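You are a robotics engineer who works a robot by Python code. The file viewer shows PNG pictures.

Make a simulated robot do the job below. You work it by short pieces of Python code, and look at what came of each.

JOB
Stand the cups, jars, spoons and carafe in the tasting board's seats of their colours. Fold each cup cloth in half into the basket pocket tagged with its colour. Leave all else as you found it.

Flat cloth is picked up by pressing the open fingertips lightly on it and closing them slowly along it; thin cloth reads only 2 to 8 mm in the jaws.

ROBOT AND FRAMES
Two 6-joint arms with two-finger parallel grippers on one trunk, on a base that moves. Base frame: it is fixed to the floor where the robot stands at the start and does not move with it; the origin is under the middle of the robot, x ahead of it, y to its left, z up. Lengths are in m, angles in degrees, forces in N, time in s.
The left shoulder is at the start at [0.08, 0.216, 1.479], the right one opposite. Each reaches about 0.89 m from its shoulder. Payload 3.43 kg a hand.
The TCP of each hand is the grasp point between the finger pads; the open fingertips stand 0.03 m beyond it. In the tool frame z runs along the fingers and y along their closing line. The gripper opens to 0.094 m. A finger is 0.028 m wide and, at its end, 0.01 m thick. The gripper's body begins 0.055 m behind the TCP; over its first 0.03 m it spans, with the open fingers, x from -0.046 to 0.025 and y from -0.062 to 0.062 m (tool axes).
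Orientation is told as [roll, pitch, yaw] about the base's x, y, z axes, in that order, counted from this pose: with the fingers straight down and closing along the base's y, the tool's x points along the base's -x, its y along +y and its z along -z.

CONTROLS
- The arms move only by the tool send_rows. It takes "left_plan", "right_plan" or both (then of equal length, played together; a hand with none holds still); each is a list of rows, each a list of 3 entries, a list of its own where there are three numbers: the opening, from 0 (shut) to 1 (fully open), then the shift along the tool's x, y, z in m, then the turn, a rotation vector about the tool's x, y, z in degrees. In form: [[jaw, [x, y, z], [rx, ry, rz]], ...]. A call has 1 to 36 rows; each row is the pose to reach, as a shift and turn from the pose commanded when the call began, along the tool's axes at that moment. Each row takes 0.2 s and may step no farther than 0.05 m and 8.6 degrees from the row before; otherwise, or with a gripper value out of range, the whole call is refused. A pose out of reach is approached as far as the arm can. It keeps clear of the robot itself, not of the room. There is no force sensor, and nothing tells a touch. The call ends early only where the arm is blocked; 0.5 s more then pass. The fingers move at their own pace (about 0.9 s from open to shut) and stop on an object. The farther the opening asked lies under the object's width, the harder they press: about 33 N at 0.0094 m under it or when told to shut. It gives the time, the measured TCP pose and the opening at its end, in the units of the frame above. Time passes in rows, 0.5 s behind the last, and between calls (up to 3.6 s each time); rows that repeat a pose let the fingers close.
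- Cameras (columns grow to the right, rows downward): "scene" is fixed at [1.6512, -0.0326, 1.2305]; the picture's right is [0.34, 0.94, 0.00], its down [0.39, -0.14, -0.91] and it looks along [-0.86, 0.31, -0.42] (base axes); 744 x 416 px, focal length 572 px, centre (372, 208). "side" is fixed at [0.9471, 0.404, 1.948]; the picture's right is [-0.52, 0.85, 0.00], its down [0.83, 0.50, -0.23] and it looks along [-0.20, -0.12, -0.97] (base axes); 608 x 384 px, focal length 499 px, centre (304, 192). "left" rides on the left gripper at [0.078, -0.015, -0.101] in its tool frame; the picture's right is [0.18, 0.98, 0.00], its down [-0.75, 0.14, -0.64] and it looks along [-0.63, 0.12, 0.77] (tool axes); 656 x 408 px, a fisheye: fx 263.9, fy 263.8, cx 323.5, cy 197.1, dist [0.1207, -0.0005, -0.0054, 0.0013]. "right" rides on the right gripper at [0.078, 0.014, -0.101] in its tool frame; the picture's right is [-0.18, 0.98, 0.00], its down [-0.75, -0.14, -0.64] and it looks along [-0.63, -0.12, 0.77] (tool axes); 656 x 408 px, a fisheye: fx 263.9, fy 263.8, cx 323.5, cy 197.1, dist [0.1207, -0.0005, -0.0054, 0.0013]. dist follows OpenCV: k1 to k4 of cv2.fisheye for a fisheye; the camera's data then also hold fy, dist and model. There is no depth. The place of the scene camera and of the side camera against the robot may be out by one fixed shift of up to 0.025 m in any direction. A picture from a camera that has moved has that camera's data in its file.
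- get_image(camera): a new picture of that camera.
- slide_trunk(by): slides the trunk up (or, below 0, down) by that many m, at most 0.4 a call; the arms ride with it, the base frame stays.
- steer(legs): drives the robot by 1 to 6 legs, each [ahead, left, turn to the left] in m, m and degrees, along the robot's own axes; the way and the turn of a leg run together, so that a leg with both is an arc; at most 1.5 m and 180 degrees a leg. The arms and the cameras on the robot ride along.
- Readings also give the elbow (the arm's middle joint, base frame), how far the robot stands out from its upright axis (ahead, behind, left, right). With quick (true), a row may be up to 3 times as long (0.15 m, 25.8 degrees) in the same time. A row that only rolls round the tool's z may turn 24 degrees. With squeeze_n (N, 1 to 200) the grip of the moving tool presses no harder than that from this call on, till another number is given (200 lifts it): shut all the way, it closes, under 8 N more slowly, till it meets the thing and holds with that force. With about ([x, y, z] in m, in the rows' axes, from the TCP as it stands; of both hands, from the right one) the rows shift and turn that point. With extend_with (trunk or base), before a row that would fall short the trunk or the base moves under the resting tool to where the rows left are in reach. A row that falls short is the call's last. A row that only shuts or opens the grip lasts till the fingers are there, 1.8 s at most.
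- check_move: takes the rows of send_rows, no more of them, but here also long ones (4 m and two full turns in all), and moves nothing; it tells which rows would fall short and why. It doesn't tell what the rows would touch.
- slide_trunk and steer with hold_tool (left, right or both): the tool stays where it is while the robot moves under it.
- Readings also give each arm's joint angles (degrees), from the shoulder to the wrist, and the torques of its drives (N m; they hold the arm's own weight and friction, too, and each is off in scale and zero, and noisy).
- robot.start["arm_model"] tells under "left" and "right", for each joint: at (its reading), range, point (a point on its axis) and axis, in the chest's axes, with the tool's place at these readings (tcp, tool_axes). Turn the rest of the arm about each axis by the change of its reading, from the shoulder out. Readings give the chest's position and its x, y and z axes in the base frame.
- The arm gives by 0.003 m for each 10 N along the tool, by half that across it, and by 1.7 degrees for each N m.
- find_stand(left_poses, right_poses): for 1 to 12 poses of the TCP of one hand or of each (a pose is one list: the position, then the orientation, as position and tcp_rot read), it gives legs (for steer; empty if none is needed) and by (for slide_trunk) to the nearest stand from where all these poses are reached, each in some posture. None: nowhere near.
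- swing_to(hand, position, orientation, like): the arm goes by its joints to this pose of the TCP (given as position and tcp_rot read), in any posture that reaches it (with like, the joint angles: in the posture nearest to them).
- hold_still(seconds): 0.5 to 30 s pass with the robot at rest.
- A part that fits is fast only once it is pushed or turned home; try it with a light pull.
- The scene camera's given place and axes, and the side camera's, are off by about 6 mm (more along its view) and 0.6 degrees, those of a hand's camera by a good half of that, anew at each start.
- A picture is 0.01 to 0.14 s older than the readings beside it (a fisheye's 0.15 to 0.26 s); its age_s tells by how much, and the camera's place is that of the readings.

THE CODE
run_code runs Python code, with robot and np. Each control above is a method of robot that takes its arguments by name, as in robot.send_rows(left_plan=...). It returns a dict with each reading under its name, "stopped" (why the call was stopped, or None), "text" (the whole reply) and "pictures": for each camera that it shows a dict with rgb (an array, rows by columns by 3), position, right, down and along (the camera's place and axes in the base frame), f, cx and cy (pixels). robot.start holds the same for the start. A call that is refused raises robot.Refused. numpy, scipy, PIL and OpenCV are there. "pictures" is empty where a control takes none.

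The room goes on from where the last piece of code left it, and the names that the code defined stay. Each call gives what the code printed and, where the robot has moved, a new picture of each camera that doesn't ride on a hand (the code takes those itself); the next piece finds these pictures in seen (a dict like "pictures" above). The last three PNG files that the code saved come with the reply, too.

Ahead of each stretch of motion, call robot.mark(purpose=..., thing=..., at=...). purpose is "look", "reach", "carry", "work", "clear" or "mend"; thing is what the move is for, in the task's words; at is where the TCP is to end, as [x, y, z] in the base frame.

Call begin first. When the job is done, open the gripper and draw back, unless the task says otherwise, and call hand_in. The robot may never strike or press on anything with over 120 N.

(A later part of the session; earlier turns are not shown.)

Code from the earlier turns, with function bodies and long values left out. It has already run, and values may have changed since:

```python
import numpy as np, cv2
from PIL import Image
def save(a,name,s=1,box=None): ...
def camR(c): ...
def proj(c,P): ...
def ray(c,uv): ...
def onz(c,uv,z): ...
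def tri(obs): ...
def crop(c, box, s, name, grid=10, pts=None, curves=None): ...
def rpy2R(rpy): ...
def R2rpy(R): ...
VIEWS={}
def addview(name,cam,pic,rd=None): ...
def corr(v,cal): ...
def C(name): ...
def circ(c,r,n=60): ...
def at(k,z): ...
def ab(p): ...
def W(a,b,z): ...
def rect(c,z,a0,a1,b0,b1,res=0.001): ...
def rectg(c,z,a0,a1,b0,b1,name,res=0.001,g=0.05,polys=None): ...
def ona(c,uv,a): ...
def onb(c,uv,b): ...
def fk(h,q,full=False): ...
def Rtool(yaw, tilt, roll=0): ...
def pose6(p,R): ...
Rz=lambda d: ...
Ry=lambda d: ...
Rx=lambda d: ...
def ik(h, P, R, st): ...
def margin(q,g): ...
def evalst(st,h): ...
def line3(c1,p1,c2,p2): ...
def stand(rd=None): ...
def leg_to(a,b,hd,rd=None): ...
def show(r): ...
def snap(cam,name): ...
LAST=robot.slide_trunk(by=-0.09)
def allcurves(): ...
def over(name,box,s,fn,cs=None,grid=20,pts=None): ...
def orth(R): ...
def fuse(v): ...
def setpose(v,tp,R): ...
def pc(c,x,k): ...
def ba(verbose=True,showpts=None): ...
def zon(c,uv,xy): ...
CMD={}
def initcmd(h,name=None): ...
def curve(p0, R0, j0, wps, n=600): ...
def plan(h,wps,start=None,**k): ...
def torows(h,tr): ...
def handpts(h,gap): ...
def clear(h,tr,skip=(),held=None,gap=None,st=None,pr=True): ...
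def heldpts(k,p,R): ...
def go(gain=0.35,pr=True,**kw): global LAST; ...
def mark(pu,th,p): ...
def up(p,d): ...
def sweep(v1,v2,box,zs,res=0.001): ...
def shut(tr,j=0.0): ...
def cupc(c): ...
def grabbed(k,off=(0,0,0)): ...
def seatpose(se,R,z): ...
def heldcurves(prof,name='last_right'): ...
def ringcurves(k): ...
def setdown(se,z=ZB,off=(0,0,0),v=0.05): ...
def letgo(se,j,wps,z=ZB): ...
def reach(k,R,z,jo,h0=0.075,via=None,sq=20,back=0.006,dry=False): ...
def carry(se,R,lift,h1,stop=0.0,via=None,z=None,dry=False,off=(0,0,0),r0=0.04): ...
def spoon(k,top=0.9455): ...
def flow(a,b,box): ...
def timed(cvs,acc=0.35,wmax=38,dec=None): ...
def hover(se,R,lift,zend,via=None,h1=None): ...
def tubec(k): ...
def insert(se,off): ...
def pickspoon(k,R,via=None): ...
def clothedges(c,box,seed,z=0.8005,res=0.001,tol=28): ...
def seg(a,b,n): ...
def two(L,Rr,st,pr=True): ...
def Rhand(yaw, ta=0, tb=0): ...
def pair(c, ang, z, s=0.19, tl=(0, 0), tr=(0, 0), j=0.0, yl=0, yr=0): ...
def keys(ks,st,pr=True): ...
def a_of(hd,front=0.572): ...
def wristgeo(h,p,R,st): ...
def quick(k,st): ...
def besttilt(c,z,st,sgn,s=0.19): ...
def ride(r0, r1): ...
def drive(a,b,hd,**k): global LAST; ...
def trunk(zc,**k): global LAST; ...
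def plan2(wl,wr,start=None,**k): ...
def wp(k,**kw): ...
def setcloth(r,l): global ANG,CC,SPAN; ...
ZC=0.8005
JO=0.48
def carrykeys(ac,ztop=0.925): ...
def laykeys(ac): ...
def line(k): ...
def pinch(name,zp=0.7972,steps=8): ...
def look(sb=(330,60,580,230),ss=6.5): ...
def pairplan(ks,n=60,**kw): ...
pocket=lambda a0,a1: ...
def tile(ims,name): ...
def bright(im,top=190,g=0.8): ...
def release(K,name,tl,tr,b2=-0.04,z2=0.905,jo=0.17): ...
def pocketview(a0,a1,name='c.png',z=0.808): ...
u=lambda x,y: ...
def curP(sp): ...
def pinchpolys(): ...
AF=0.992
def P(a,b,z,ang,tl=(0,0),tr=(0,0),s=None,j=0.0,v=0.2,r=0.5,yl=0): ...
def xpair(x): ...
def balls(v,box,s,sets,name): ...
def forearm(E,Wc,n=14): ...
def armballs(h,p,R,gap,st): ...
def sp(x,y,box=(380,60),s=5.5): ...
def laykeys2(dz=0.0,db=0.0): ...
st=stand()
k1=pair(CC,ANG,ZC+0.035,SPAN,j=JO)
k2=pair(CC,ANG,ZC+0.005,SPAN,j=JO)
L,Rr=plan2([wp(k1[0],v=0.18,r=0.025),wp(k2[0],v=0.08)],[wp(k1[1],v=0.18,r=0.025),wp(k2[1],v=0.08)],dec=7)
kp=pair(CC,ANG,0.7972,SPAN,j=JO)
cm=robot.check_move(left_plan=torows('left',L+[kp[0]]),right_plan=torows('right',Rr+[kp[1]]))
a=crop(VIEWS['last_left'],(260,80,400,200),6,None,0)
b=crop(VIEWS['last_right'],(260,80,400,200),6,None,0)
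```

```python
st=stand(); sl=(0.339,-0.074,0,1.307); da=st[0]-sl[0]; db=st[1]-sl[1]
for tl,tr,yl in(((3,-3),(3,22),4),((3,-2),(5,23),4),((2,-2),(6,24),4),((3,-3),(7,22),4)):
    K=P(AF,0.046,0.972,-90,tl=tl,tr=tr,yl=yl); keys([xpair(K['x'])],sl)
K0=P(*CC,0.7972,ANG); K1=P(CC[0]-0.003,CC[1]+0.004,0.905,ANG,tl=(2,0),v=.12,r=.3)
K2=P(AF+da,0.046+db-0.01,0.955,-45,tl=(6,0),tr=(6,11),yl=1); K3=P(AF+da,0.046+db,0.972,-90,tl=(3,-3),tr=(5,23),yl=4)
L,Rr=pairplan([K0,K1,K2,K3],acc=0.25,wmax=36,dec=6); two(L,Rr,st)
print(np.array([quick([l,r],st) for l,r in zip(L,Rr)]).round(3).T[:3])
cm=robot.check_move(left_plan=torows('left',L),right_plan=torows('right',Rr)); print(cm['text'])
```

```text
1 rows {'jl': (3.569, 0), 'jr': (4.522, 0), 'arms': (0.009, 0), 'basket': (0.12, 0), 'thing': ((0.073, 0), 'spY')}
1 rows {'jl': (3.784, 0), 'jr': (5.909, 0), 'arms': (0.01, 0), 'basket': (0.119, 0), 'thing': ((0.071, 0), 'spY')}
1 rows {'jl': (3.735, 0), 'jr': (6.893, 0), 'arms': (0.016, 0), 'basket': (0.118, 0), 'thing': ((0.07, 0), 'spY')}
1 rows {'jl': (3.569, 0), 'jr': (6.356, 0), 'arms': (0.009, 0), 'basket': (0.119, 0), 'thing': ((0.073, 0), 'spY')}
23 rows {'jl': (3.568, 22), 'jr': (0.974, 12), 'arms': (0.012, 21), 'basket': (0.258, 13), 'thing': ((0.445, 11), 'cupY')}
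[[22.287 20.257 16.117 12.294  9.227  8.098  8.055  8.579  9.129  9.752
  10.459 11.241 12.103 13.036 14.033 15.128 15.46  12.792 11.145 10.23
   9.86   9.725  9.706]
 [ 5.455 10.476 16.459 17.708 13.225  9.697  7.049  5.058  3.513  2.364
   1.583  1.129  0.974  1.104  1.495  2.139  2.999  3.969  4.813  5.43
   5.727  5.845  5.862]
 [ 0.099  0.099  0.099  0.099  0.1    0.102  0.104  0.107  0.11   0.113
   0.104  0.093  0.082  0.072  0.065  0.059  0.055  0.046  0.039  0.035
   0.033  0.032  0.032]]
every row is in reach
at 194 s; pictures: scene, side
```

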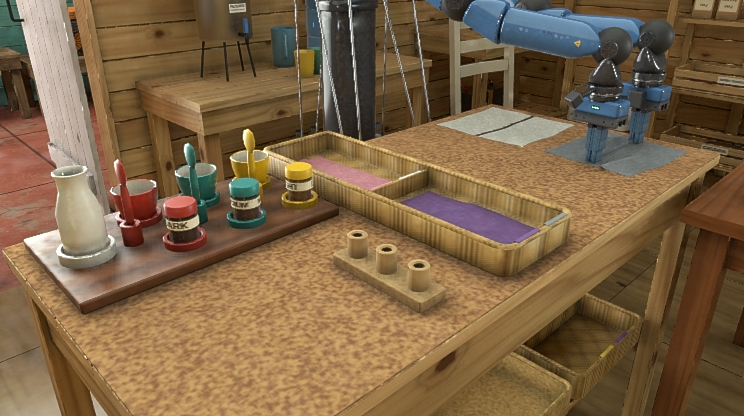

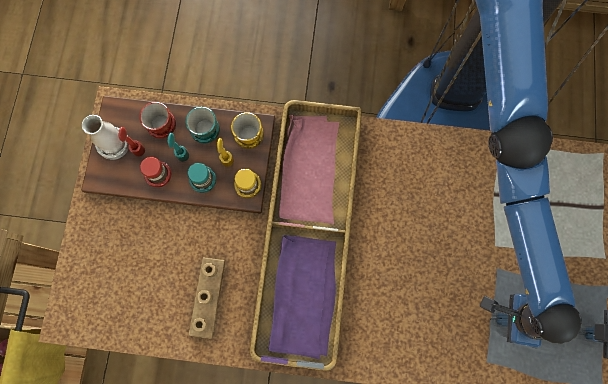

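```python
TL3,TR3=(1,-1.5),(6,25)
K2=P(AF+da,0.046+db-0.01,0.945,-45,tl=(5,0),tr=(8,13),yl=1); K3=P(AF+da,0.046+db,0.972,-90,tl=TL3,tr=TR3,yl=4.5)
L,Rr=pairplan([K0,K1,K2,K3],acc=0.25,wmax=36,dec=6); o=two(L,Rr,st)
cm=robot.check_move(left_plan=torows('left',L),right_plan=torows('right',Rr)); print(cm['text'])
assert 'every row' in cm['text'] and o['arms'][0]>=0.018 and min(o['jl'][0],o['jr'][0])>2.5
mark('carry','grey cup cloth',Rr[-1][0]); go(left=L,right=Rr); look((500,10,744,200),6)
```

```text
23 rows {'jl': (3.592, 22), 'jr': (3.52, 12), 'arms': (0.024, 20), 'basket': (0.248, 13), 'thing': ((0.438, 12), 'cupY')}
every row is in reach
left at [1.0727 0.5512 1.0023] err mm [-1.4 -0.6  0.4] deg [ 0.03 -0.07  0.2 ] gap 0.0019 chest z 1.3063 stopped None
right at [0.8797 0.5376 0.9984] err mm [-1.  -0.8 -0.6] deg [-0.19 -0.22  0.18] gap 0.0018 chest z 1.3063 stopped None
at 200 s; pictures: scene, side, a.png, b.png, c.png
```

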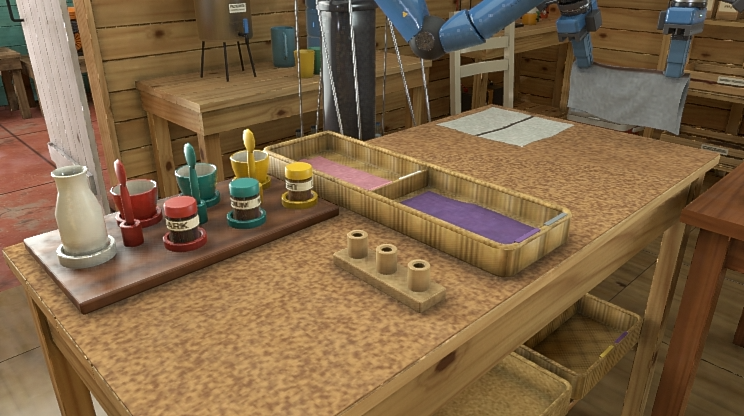

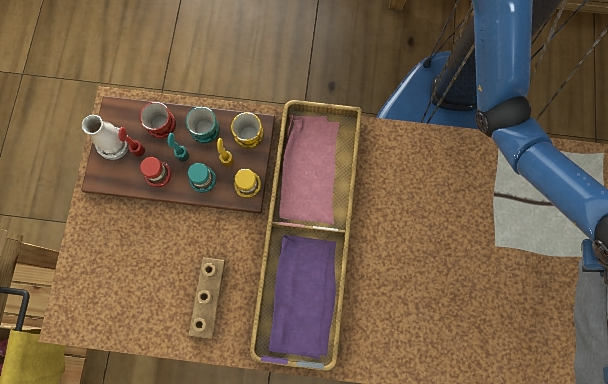

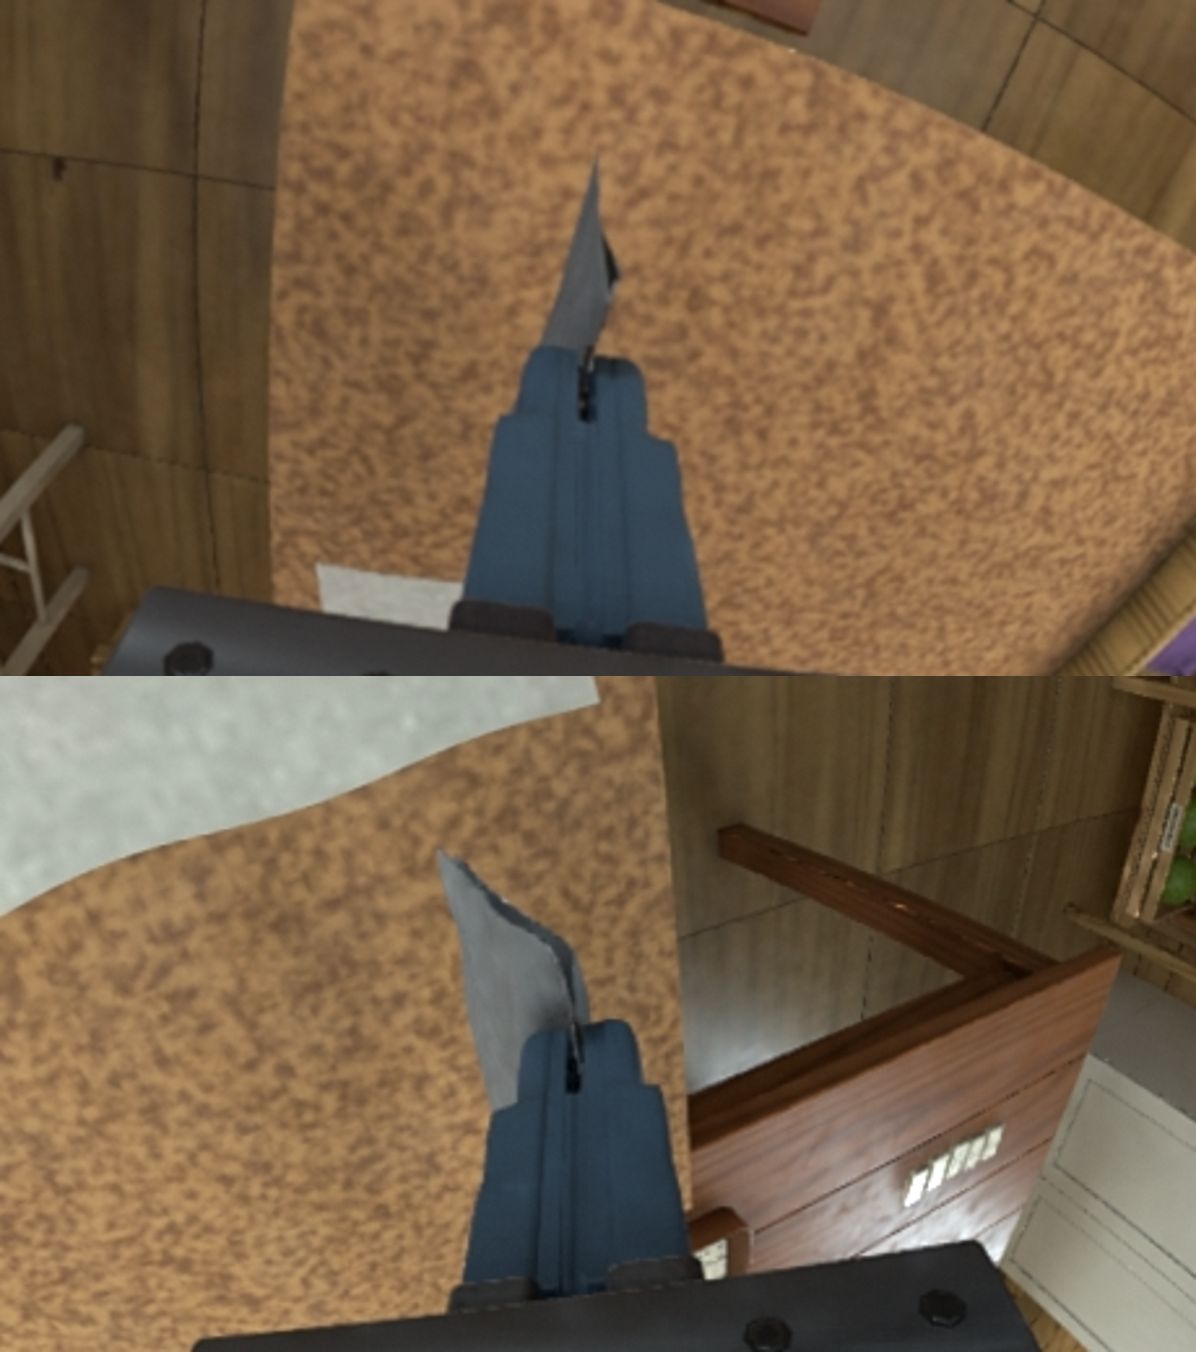

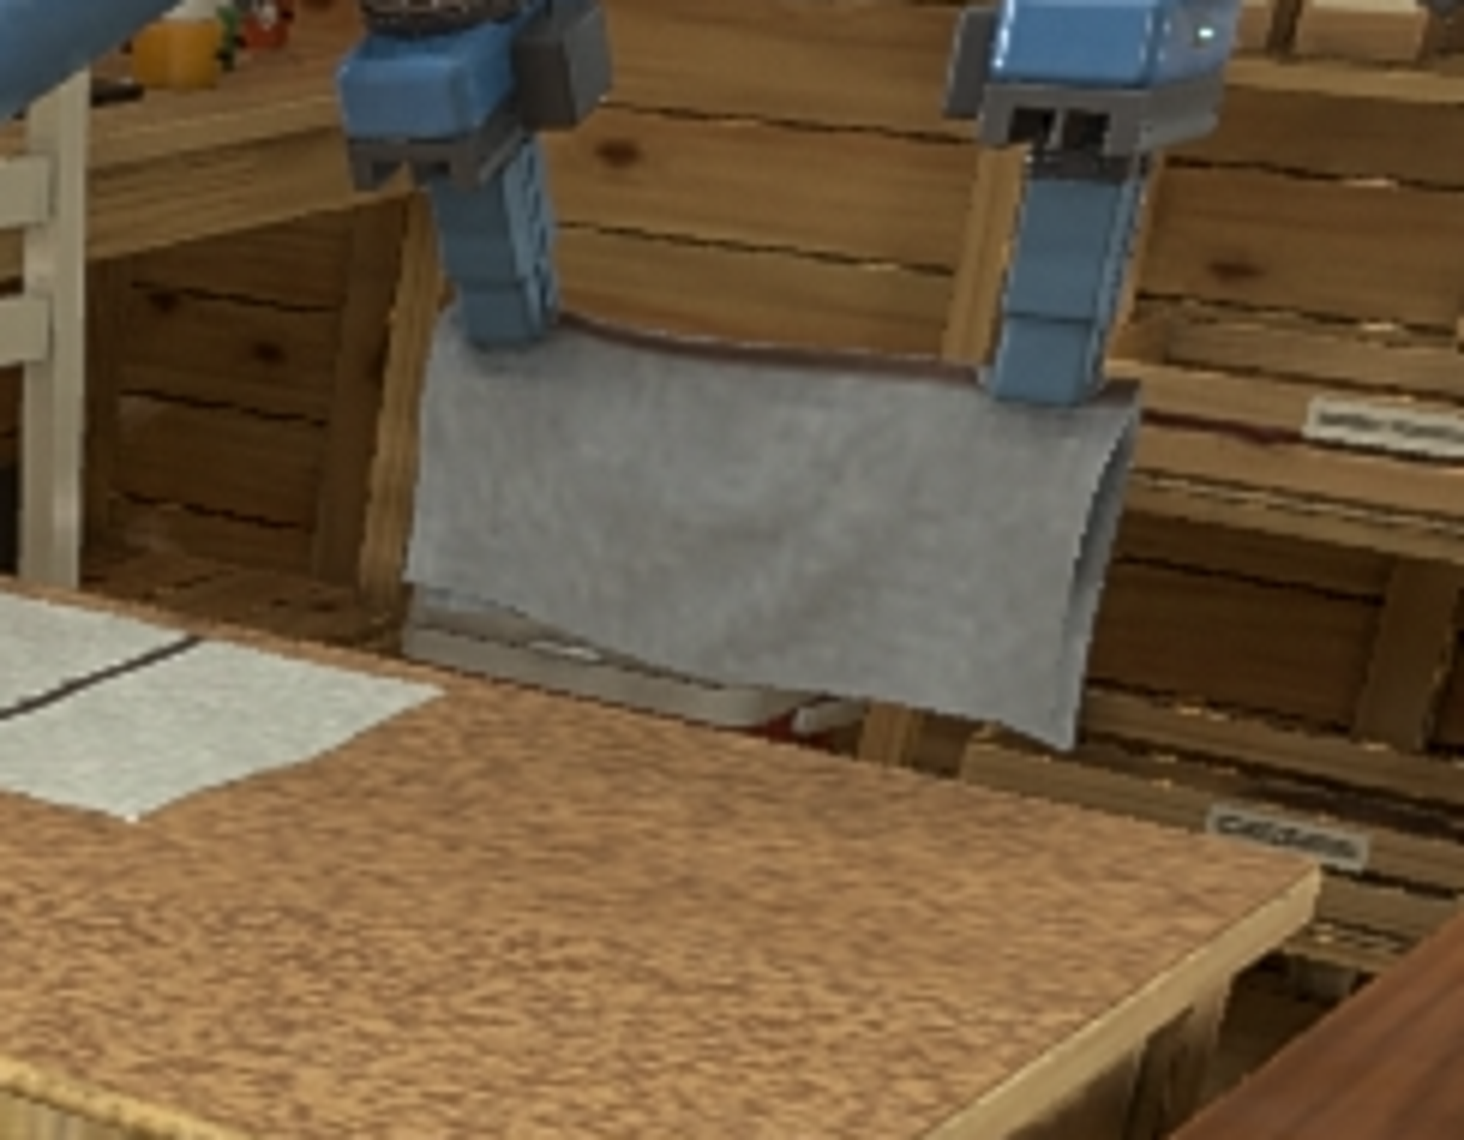

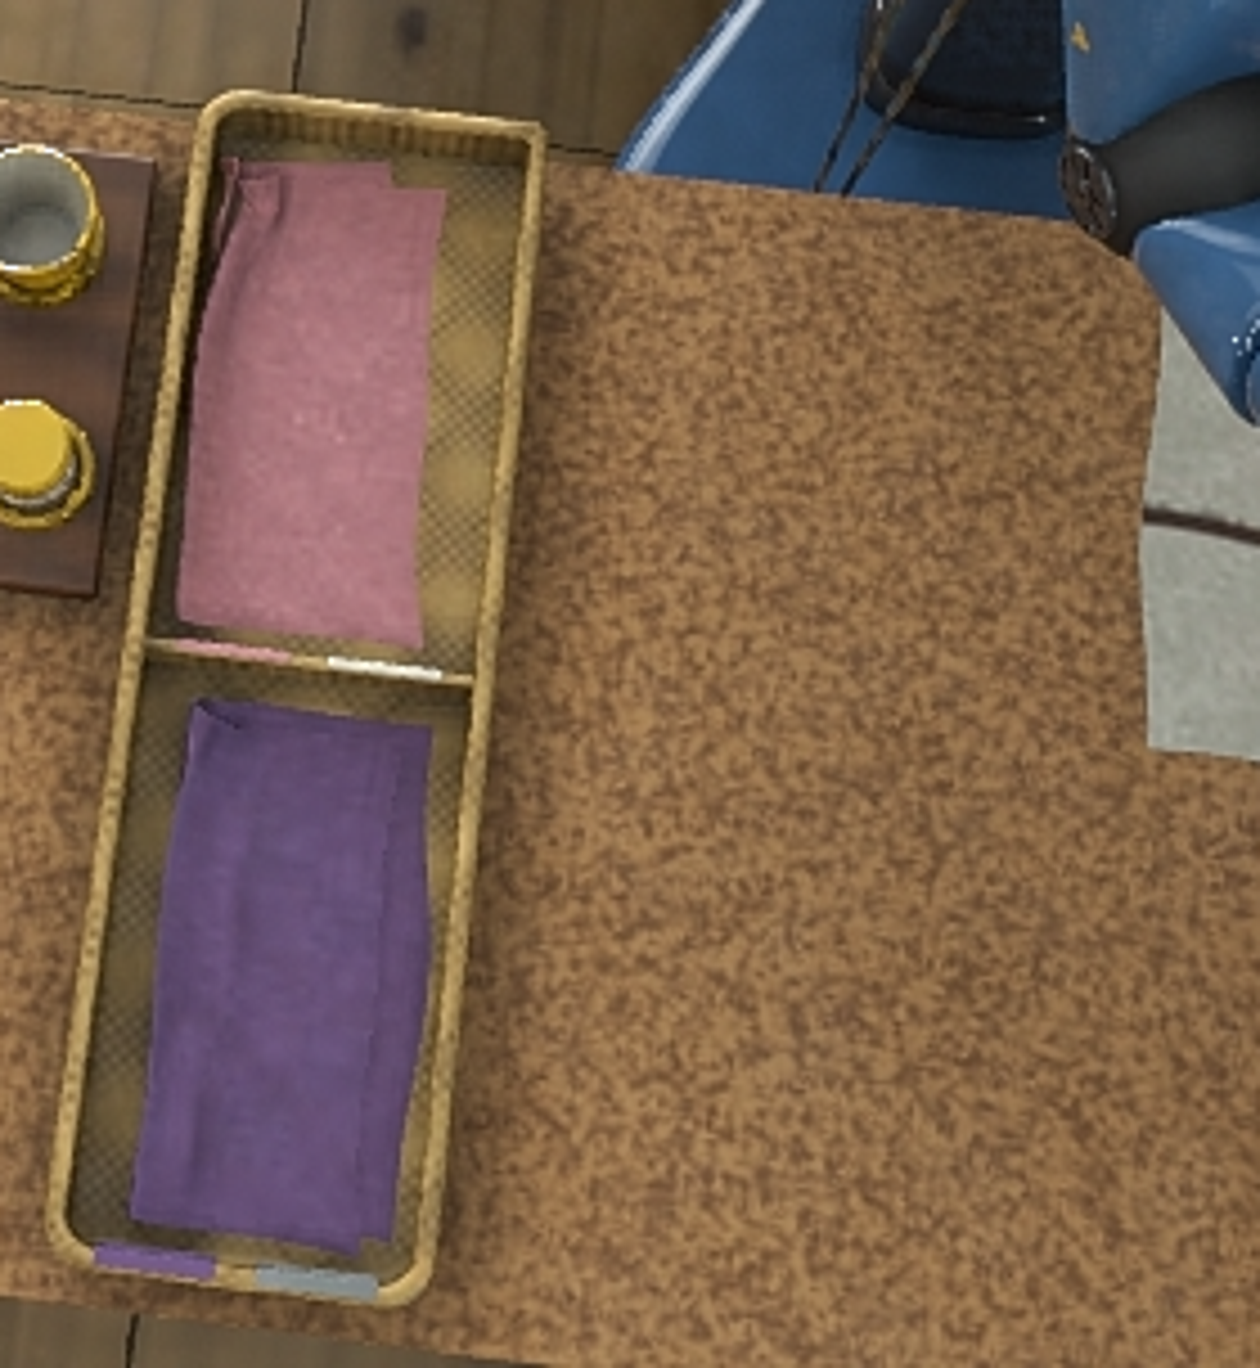

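```python
mark('carry','grey cup cloth',CMD['right'][0]-W(da,db,0)); drive(0.339,-0.074,0)
for h in('left','right'): print(h,ab(CMD[h][0]+0.03*CMD[h][1][:,2]).round(4))
look((380,20,660,280),5.2)
```

```text
leg [ 0.011 -0.505 -0.169] t 3.5999999999999943 stand [ 0.3377 -0.0696 -0.4034  1.3071] None
left [1.0841 0.0396 0.9723]
right [0.8932 0.0419 0.97  ]
at 204 s; pictures: scene, side, a.png, b.png, c.png
```

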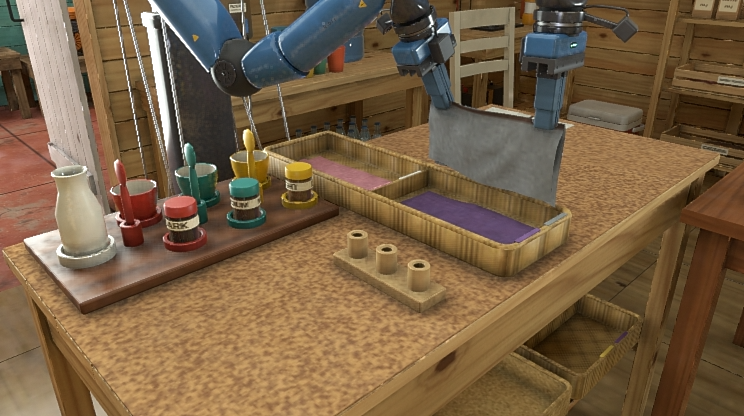

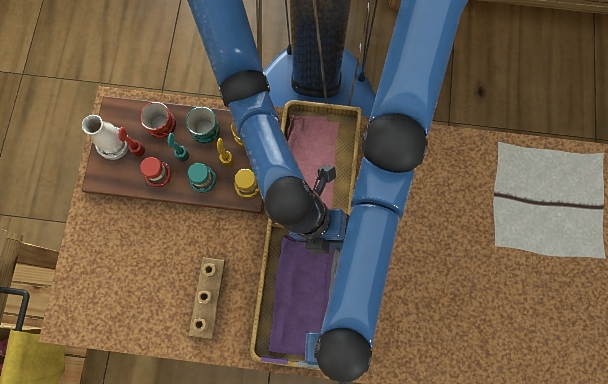

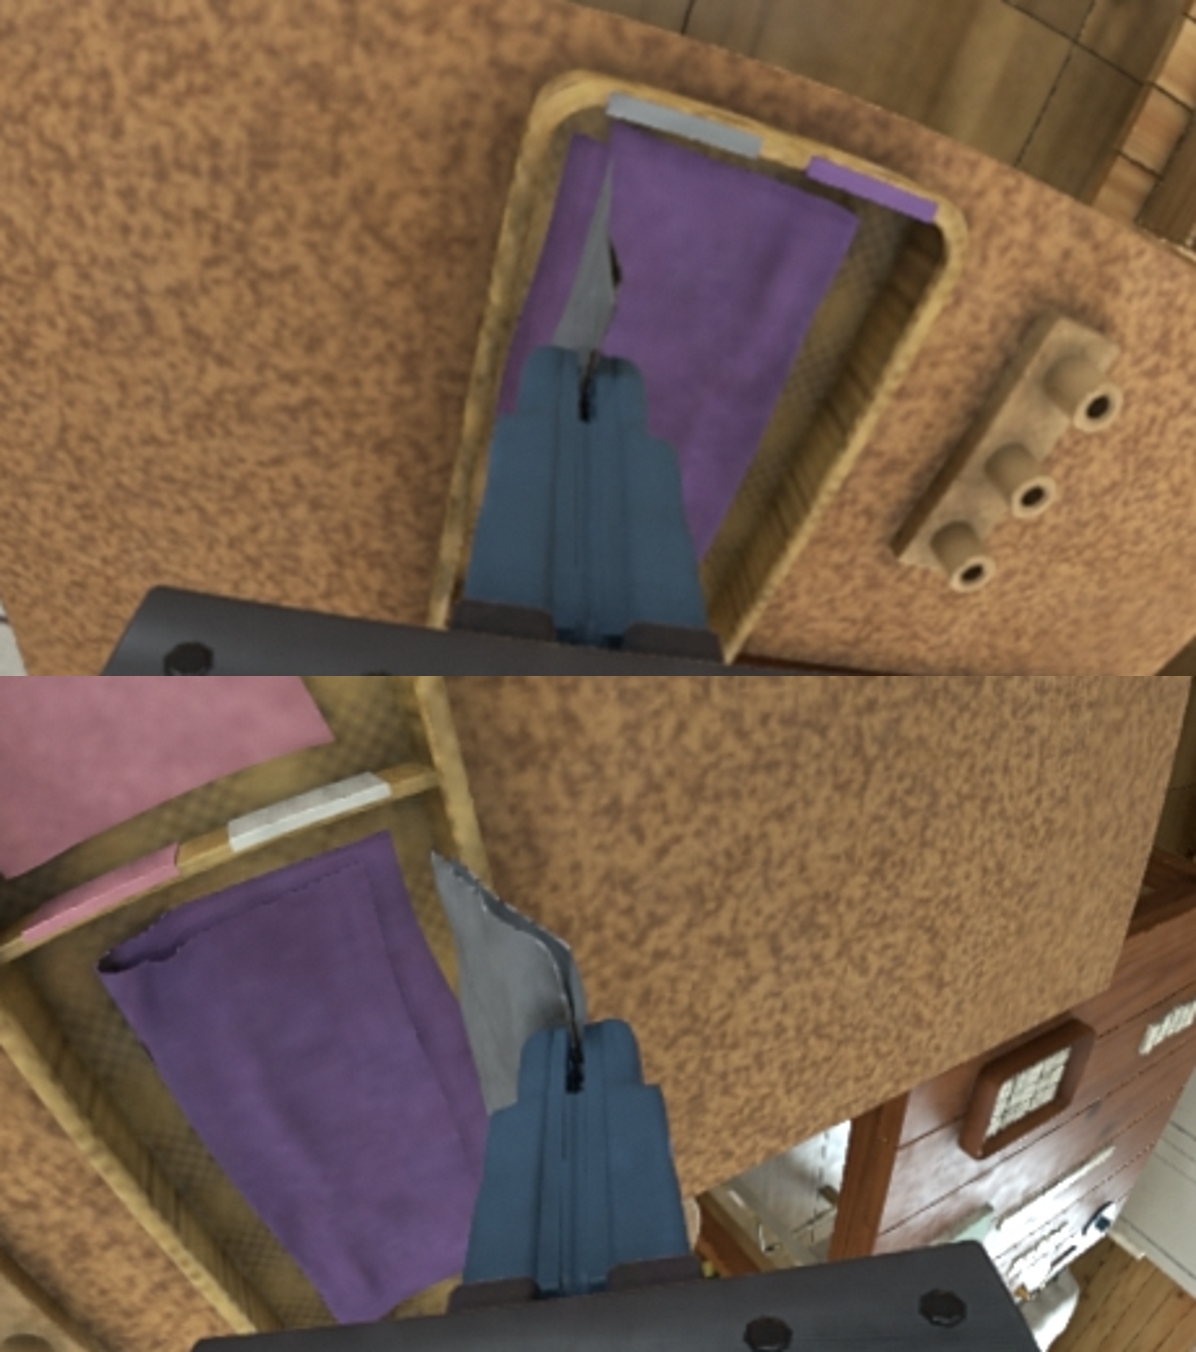

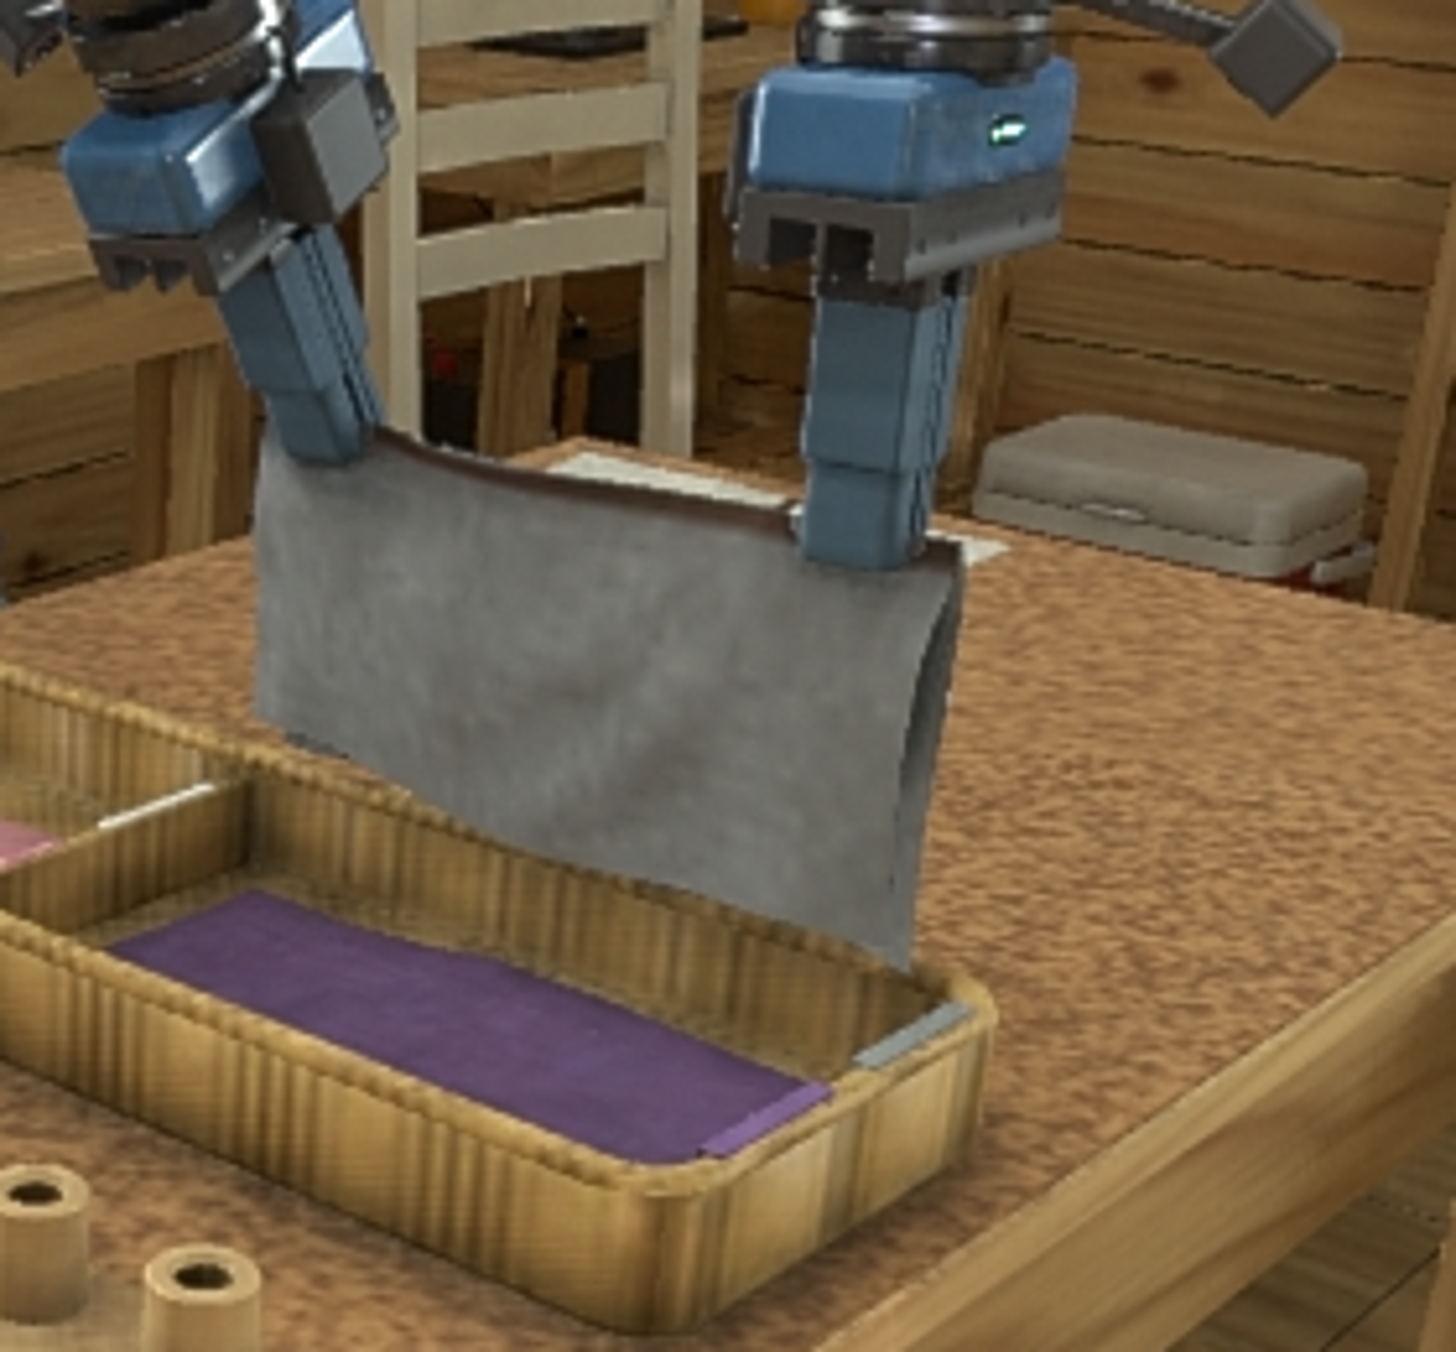

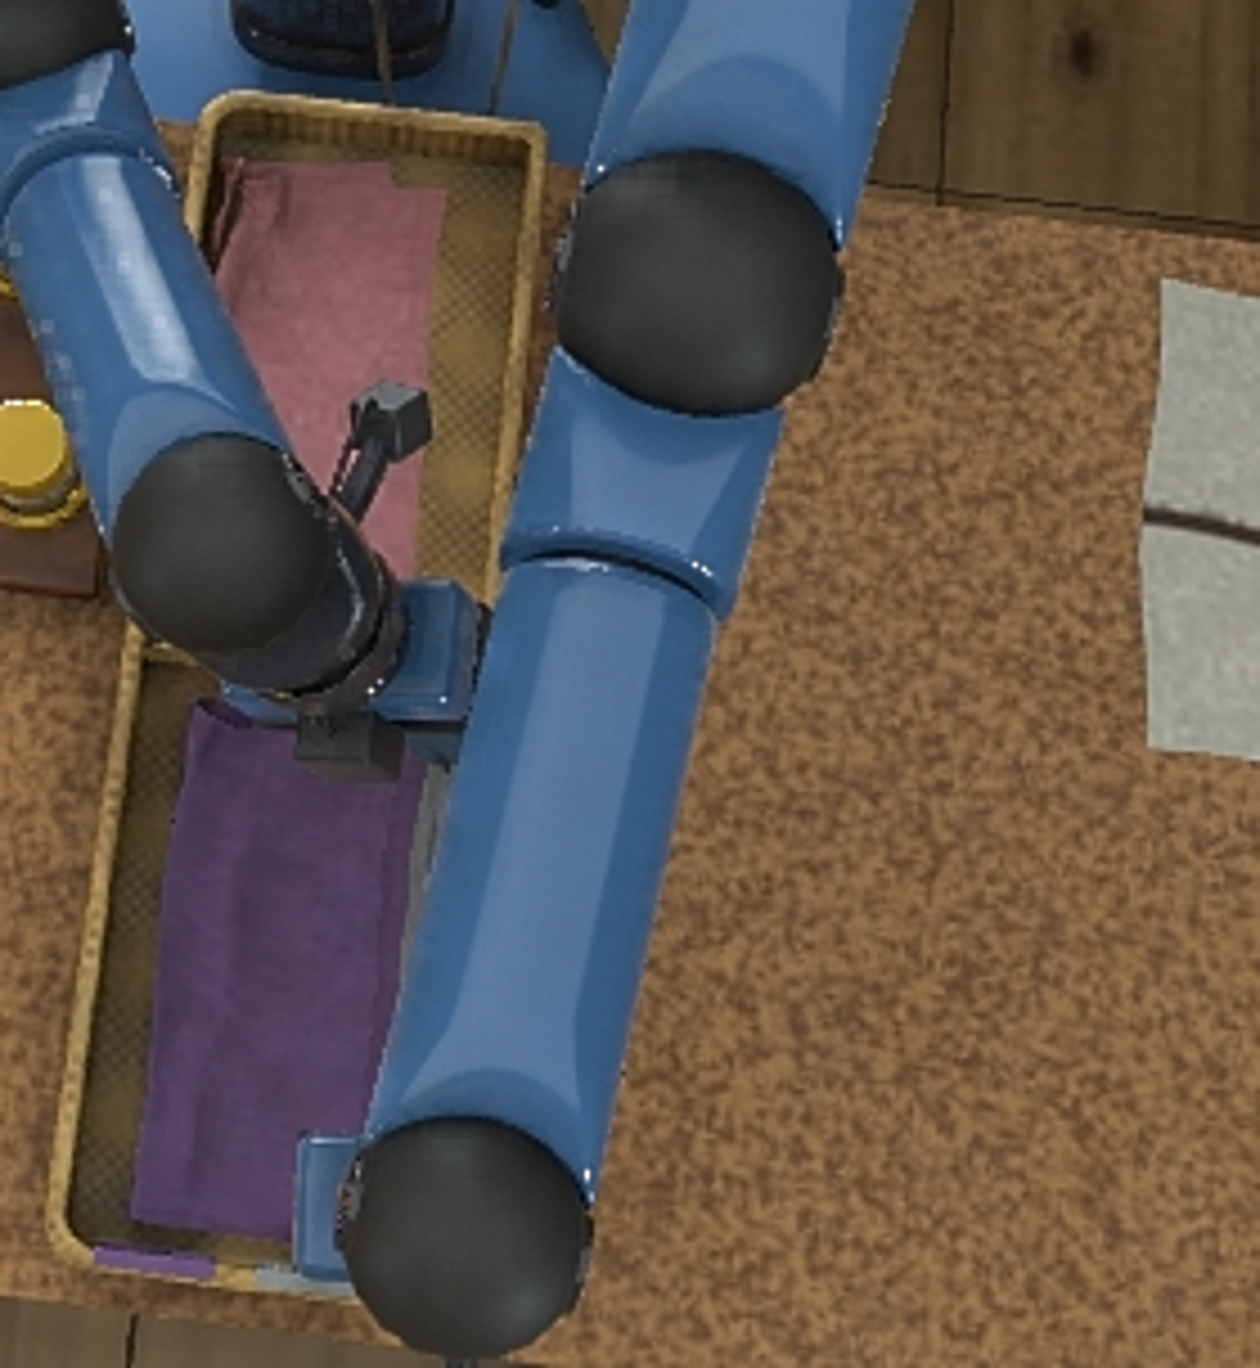

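```python
def hp(x,y,second=False): return (100+x/2.6-0.5,(y-(676 if second else 0))/2.6-0.5)
for nm,h,s_,r_ in(('near','last_right',sp(256,716,(380,20),5.2),hp(433,851,True)),('far','last_left',sp(908,975,(380,20),5.2),hp(612,150))):
    o=tri([(C('s'),s_),(C(h),r_)]); print(nm,ab(o[0]).round(4),o[1])
print([ab(onb(C('s'),sp(560,860,(380,20),5.2),b)).round(3) for b in(0.03,0.04,0.05)])
st=stand()
Ka=P(0.9887,0.0408,0.971,-90.7,tl=TL3,tr=TR3,yl=4.8)
Kb=P(AF,0.041,0.945,-90,tl=(3.5,-3),tr=(4,22),yl=4.5,v=.1,r=.4)
Ks=[P(AF,0.039,0.922,-90,tl=(5.5,-4),tr=(2.5,19.5),yl=4,v=.07,r=.3),P(AF,0.0,0.886,-90,tl=(9.5,-4),tr=(3,16),yl=1,v=.07,r=.4),P(AF,-0.061,0.828,-90,tl=(16.5,-9),tr=(7,8),v=.07)]
L,Rr=pairplan([Ka,Kb]+Ks,acc=0.2,dec=6); o=two(L,Rr,st)
cm=robot.check_move(left_plan=torows('left',L),right_plan=torows('right',Rr)); print(cm['text'])
```

```text
near [0.8638 0.0424 0.8691] [[0.1, -0.0], [-0.2, -0.1]]
far [1.12   0.0337 0.8578] [[-0.1, -0.0], [-0.0, -0.2]]
[array([[1.001, 0.03 , 0.859]]), array([[0.994, 0.04 , 0.855]]), array([[0.987, 0.05 , 0.85 ]])]
16 rows {'jl': (3.97, 4), 'jr': (7.224, 0), 'arms': (0.021, 1), 'basket': (0.027, 15), 'thing': ((0.03, 15), 'spY')}
every row is in reach
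at 204 s; pictures: scene, side
```

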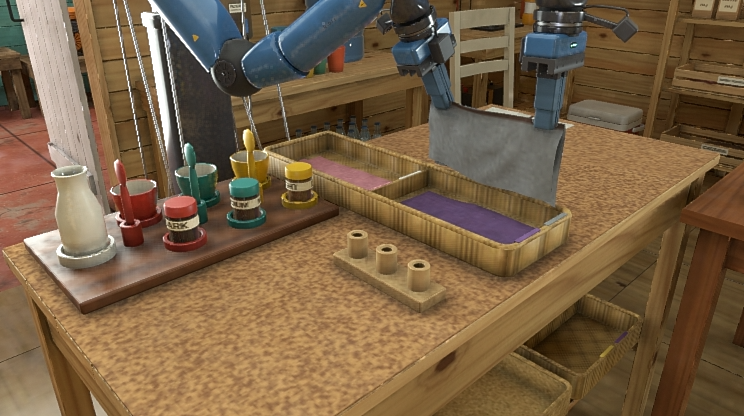

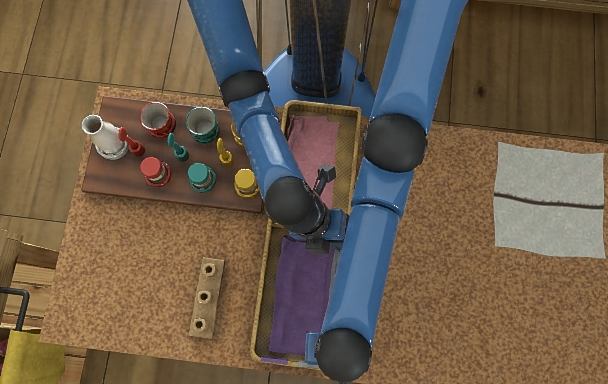

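```python
AG=0.989
Kb=P(AG,0.042,0.946,-90,tl=(3,-3),tr=(4,22),yl=4.5,v=.1,r=.4)
Ks=[P(AG,0.040,0.925,-90,tl=(4.5,-4),tr=(3,19.5),yl=4,v=.07,r=.3),P(AG,0.0,0.887,-90,tl=(9,-4),tr=(3,16),yl=1,v=.07,r=.4),P(AG,-0.061,0.828,-90,tl=(15.5,-9),tr=(7,8),v=.07)]
L,Rr=pairplan([Ka,Kb]+Ks,acc=0.2,dec=6); o=two(L,Rr,st)
cm=robot.check_move(left_plan=torows('left',L),right_plan=torows('right',Rr)); print(cm['text']); assert 'every row' in cm['text'] and o['thing'][0][0]>0.02 and o['arms'][0]>0.015
mark('carry','grey cup cloth',Rr[-1][0]); go(left=L,right=Rr)
fuse(snap('left','last_left')); fuse(snap('right','last_right')); snap('side','sd'); pocketview(0.84,1.15,'a.png',0.811)
tile([bright(crop(VIEWS['last_left'],(200,70,400,230),4.5,None,0)),bright(crop(VIEWS['last_right'],(270,60,470,220),4.5,None,0))],'b.png')
```

```text
16 rows {'jl': (3.975, 3), 'jr': (7.144, 0), 'arms': (0.019, 1), 'basket': (0.025, 15), 'thing': ((0.03, 14), 'spY')}
every row is in reach
left at [ 1.0772 -0.056   0.858 ] err mm [0.6 0.3 1.4] deg [-0.07  0.16 -0.05] gap 0.0019 chest z 1.3071 stopped None
right at [ 0.8897 -0.0648  0.8583] err mm [-0.1  0.4  0.8] deg [0.32 0.16 0.17] gap 0.0018 chest z 1.3071 stopped None
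at 208 s; pictures: scene, side, a.png, b.png
```

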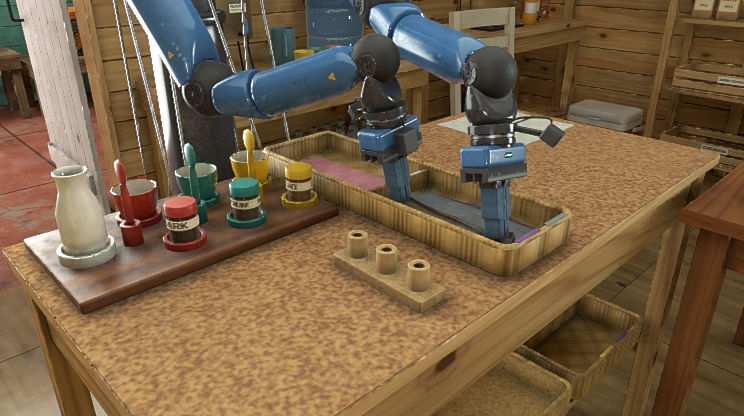

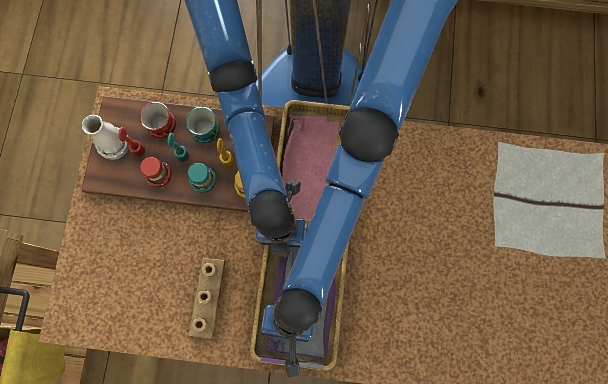

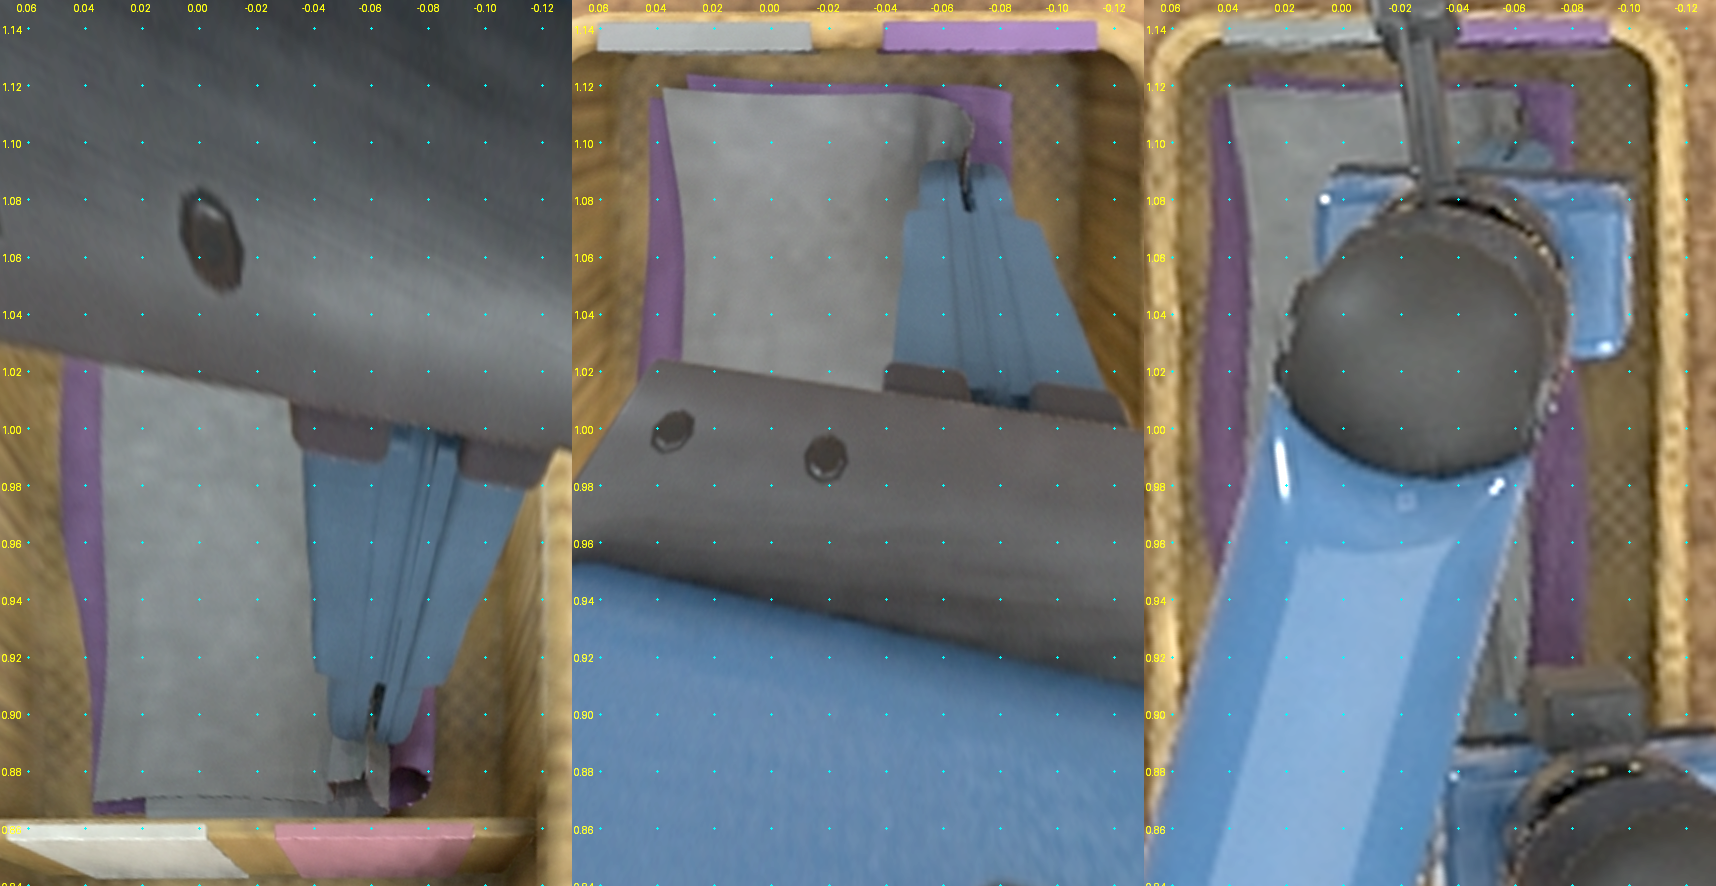

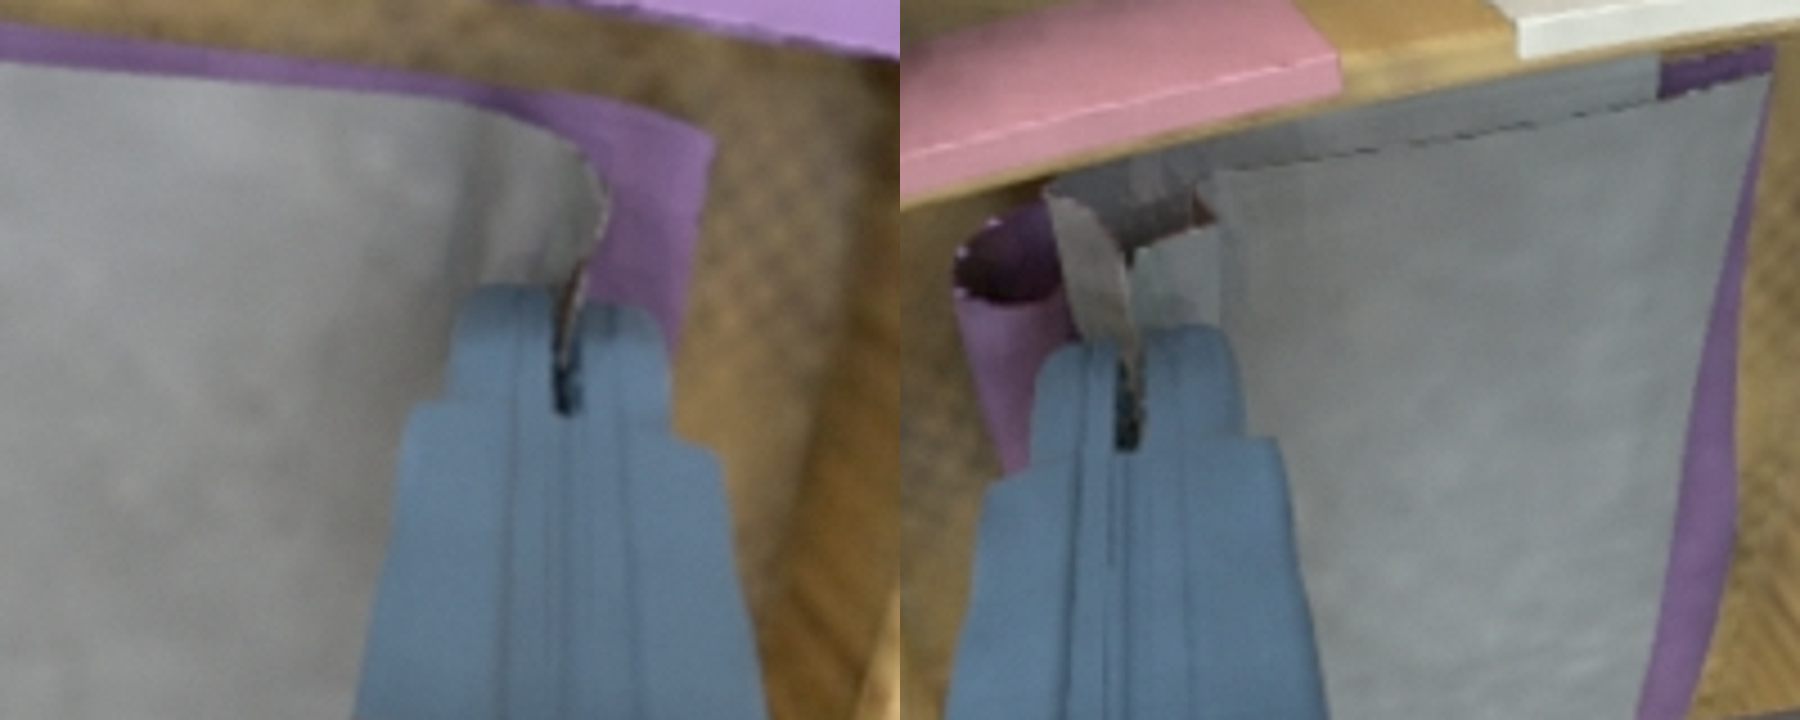

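```python
import cv2
def enh(im,lo=5,hi=95,box=None,sg=1.5):
    g=cv2.GaussianBlur(np.asarray(im.convert('L')).astype(float),(0,0),sg); ref=g[box[1]:box[3],box[0]:box[2]] if box else g
    a,b=np.percentile(ref,[lo,hi]); return Image.fromarray(np.clip((g-a)/(b-a)*200+28,0,255).astype(np.uint8)).convert('RGB')
def avg(h,n=6):
    v=fuse(snap(h,'last_'+h)); acc=v['rgb'].astype(float)
    for i in range(n-1): acc+=robot.get_image(camera=h)['pictures'][h]['rgb']
    VIEWS['last_'+h]['rgb']=(acc/n).astype(np.uint8)
avg('left'); avg('right')
A=Image.fromarray(rect(C('last_right'),0.811,0.85,1.03,-0.07,0.06,0.00025)); B=Image.fromarray(rect(C('last_left'),0.811,0.99,1.14,-0.07,0.06,0.00025))
tile([enh(A,1,99,(130,100,380,640),3),enh(B,1,99,(130,110,380,450),3)],'a.png')
snap('scene','s'); bright(crop(VIEWS['s'],(390,170,560,260),9,None,0)).save('b.png')
```

```text
at 208 s; pictures: a.png, b.png
```

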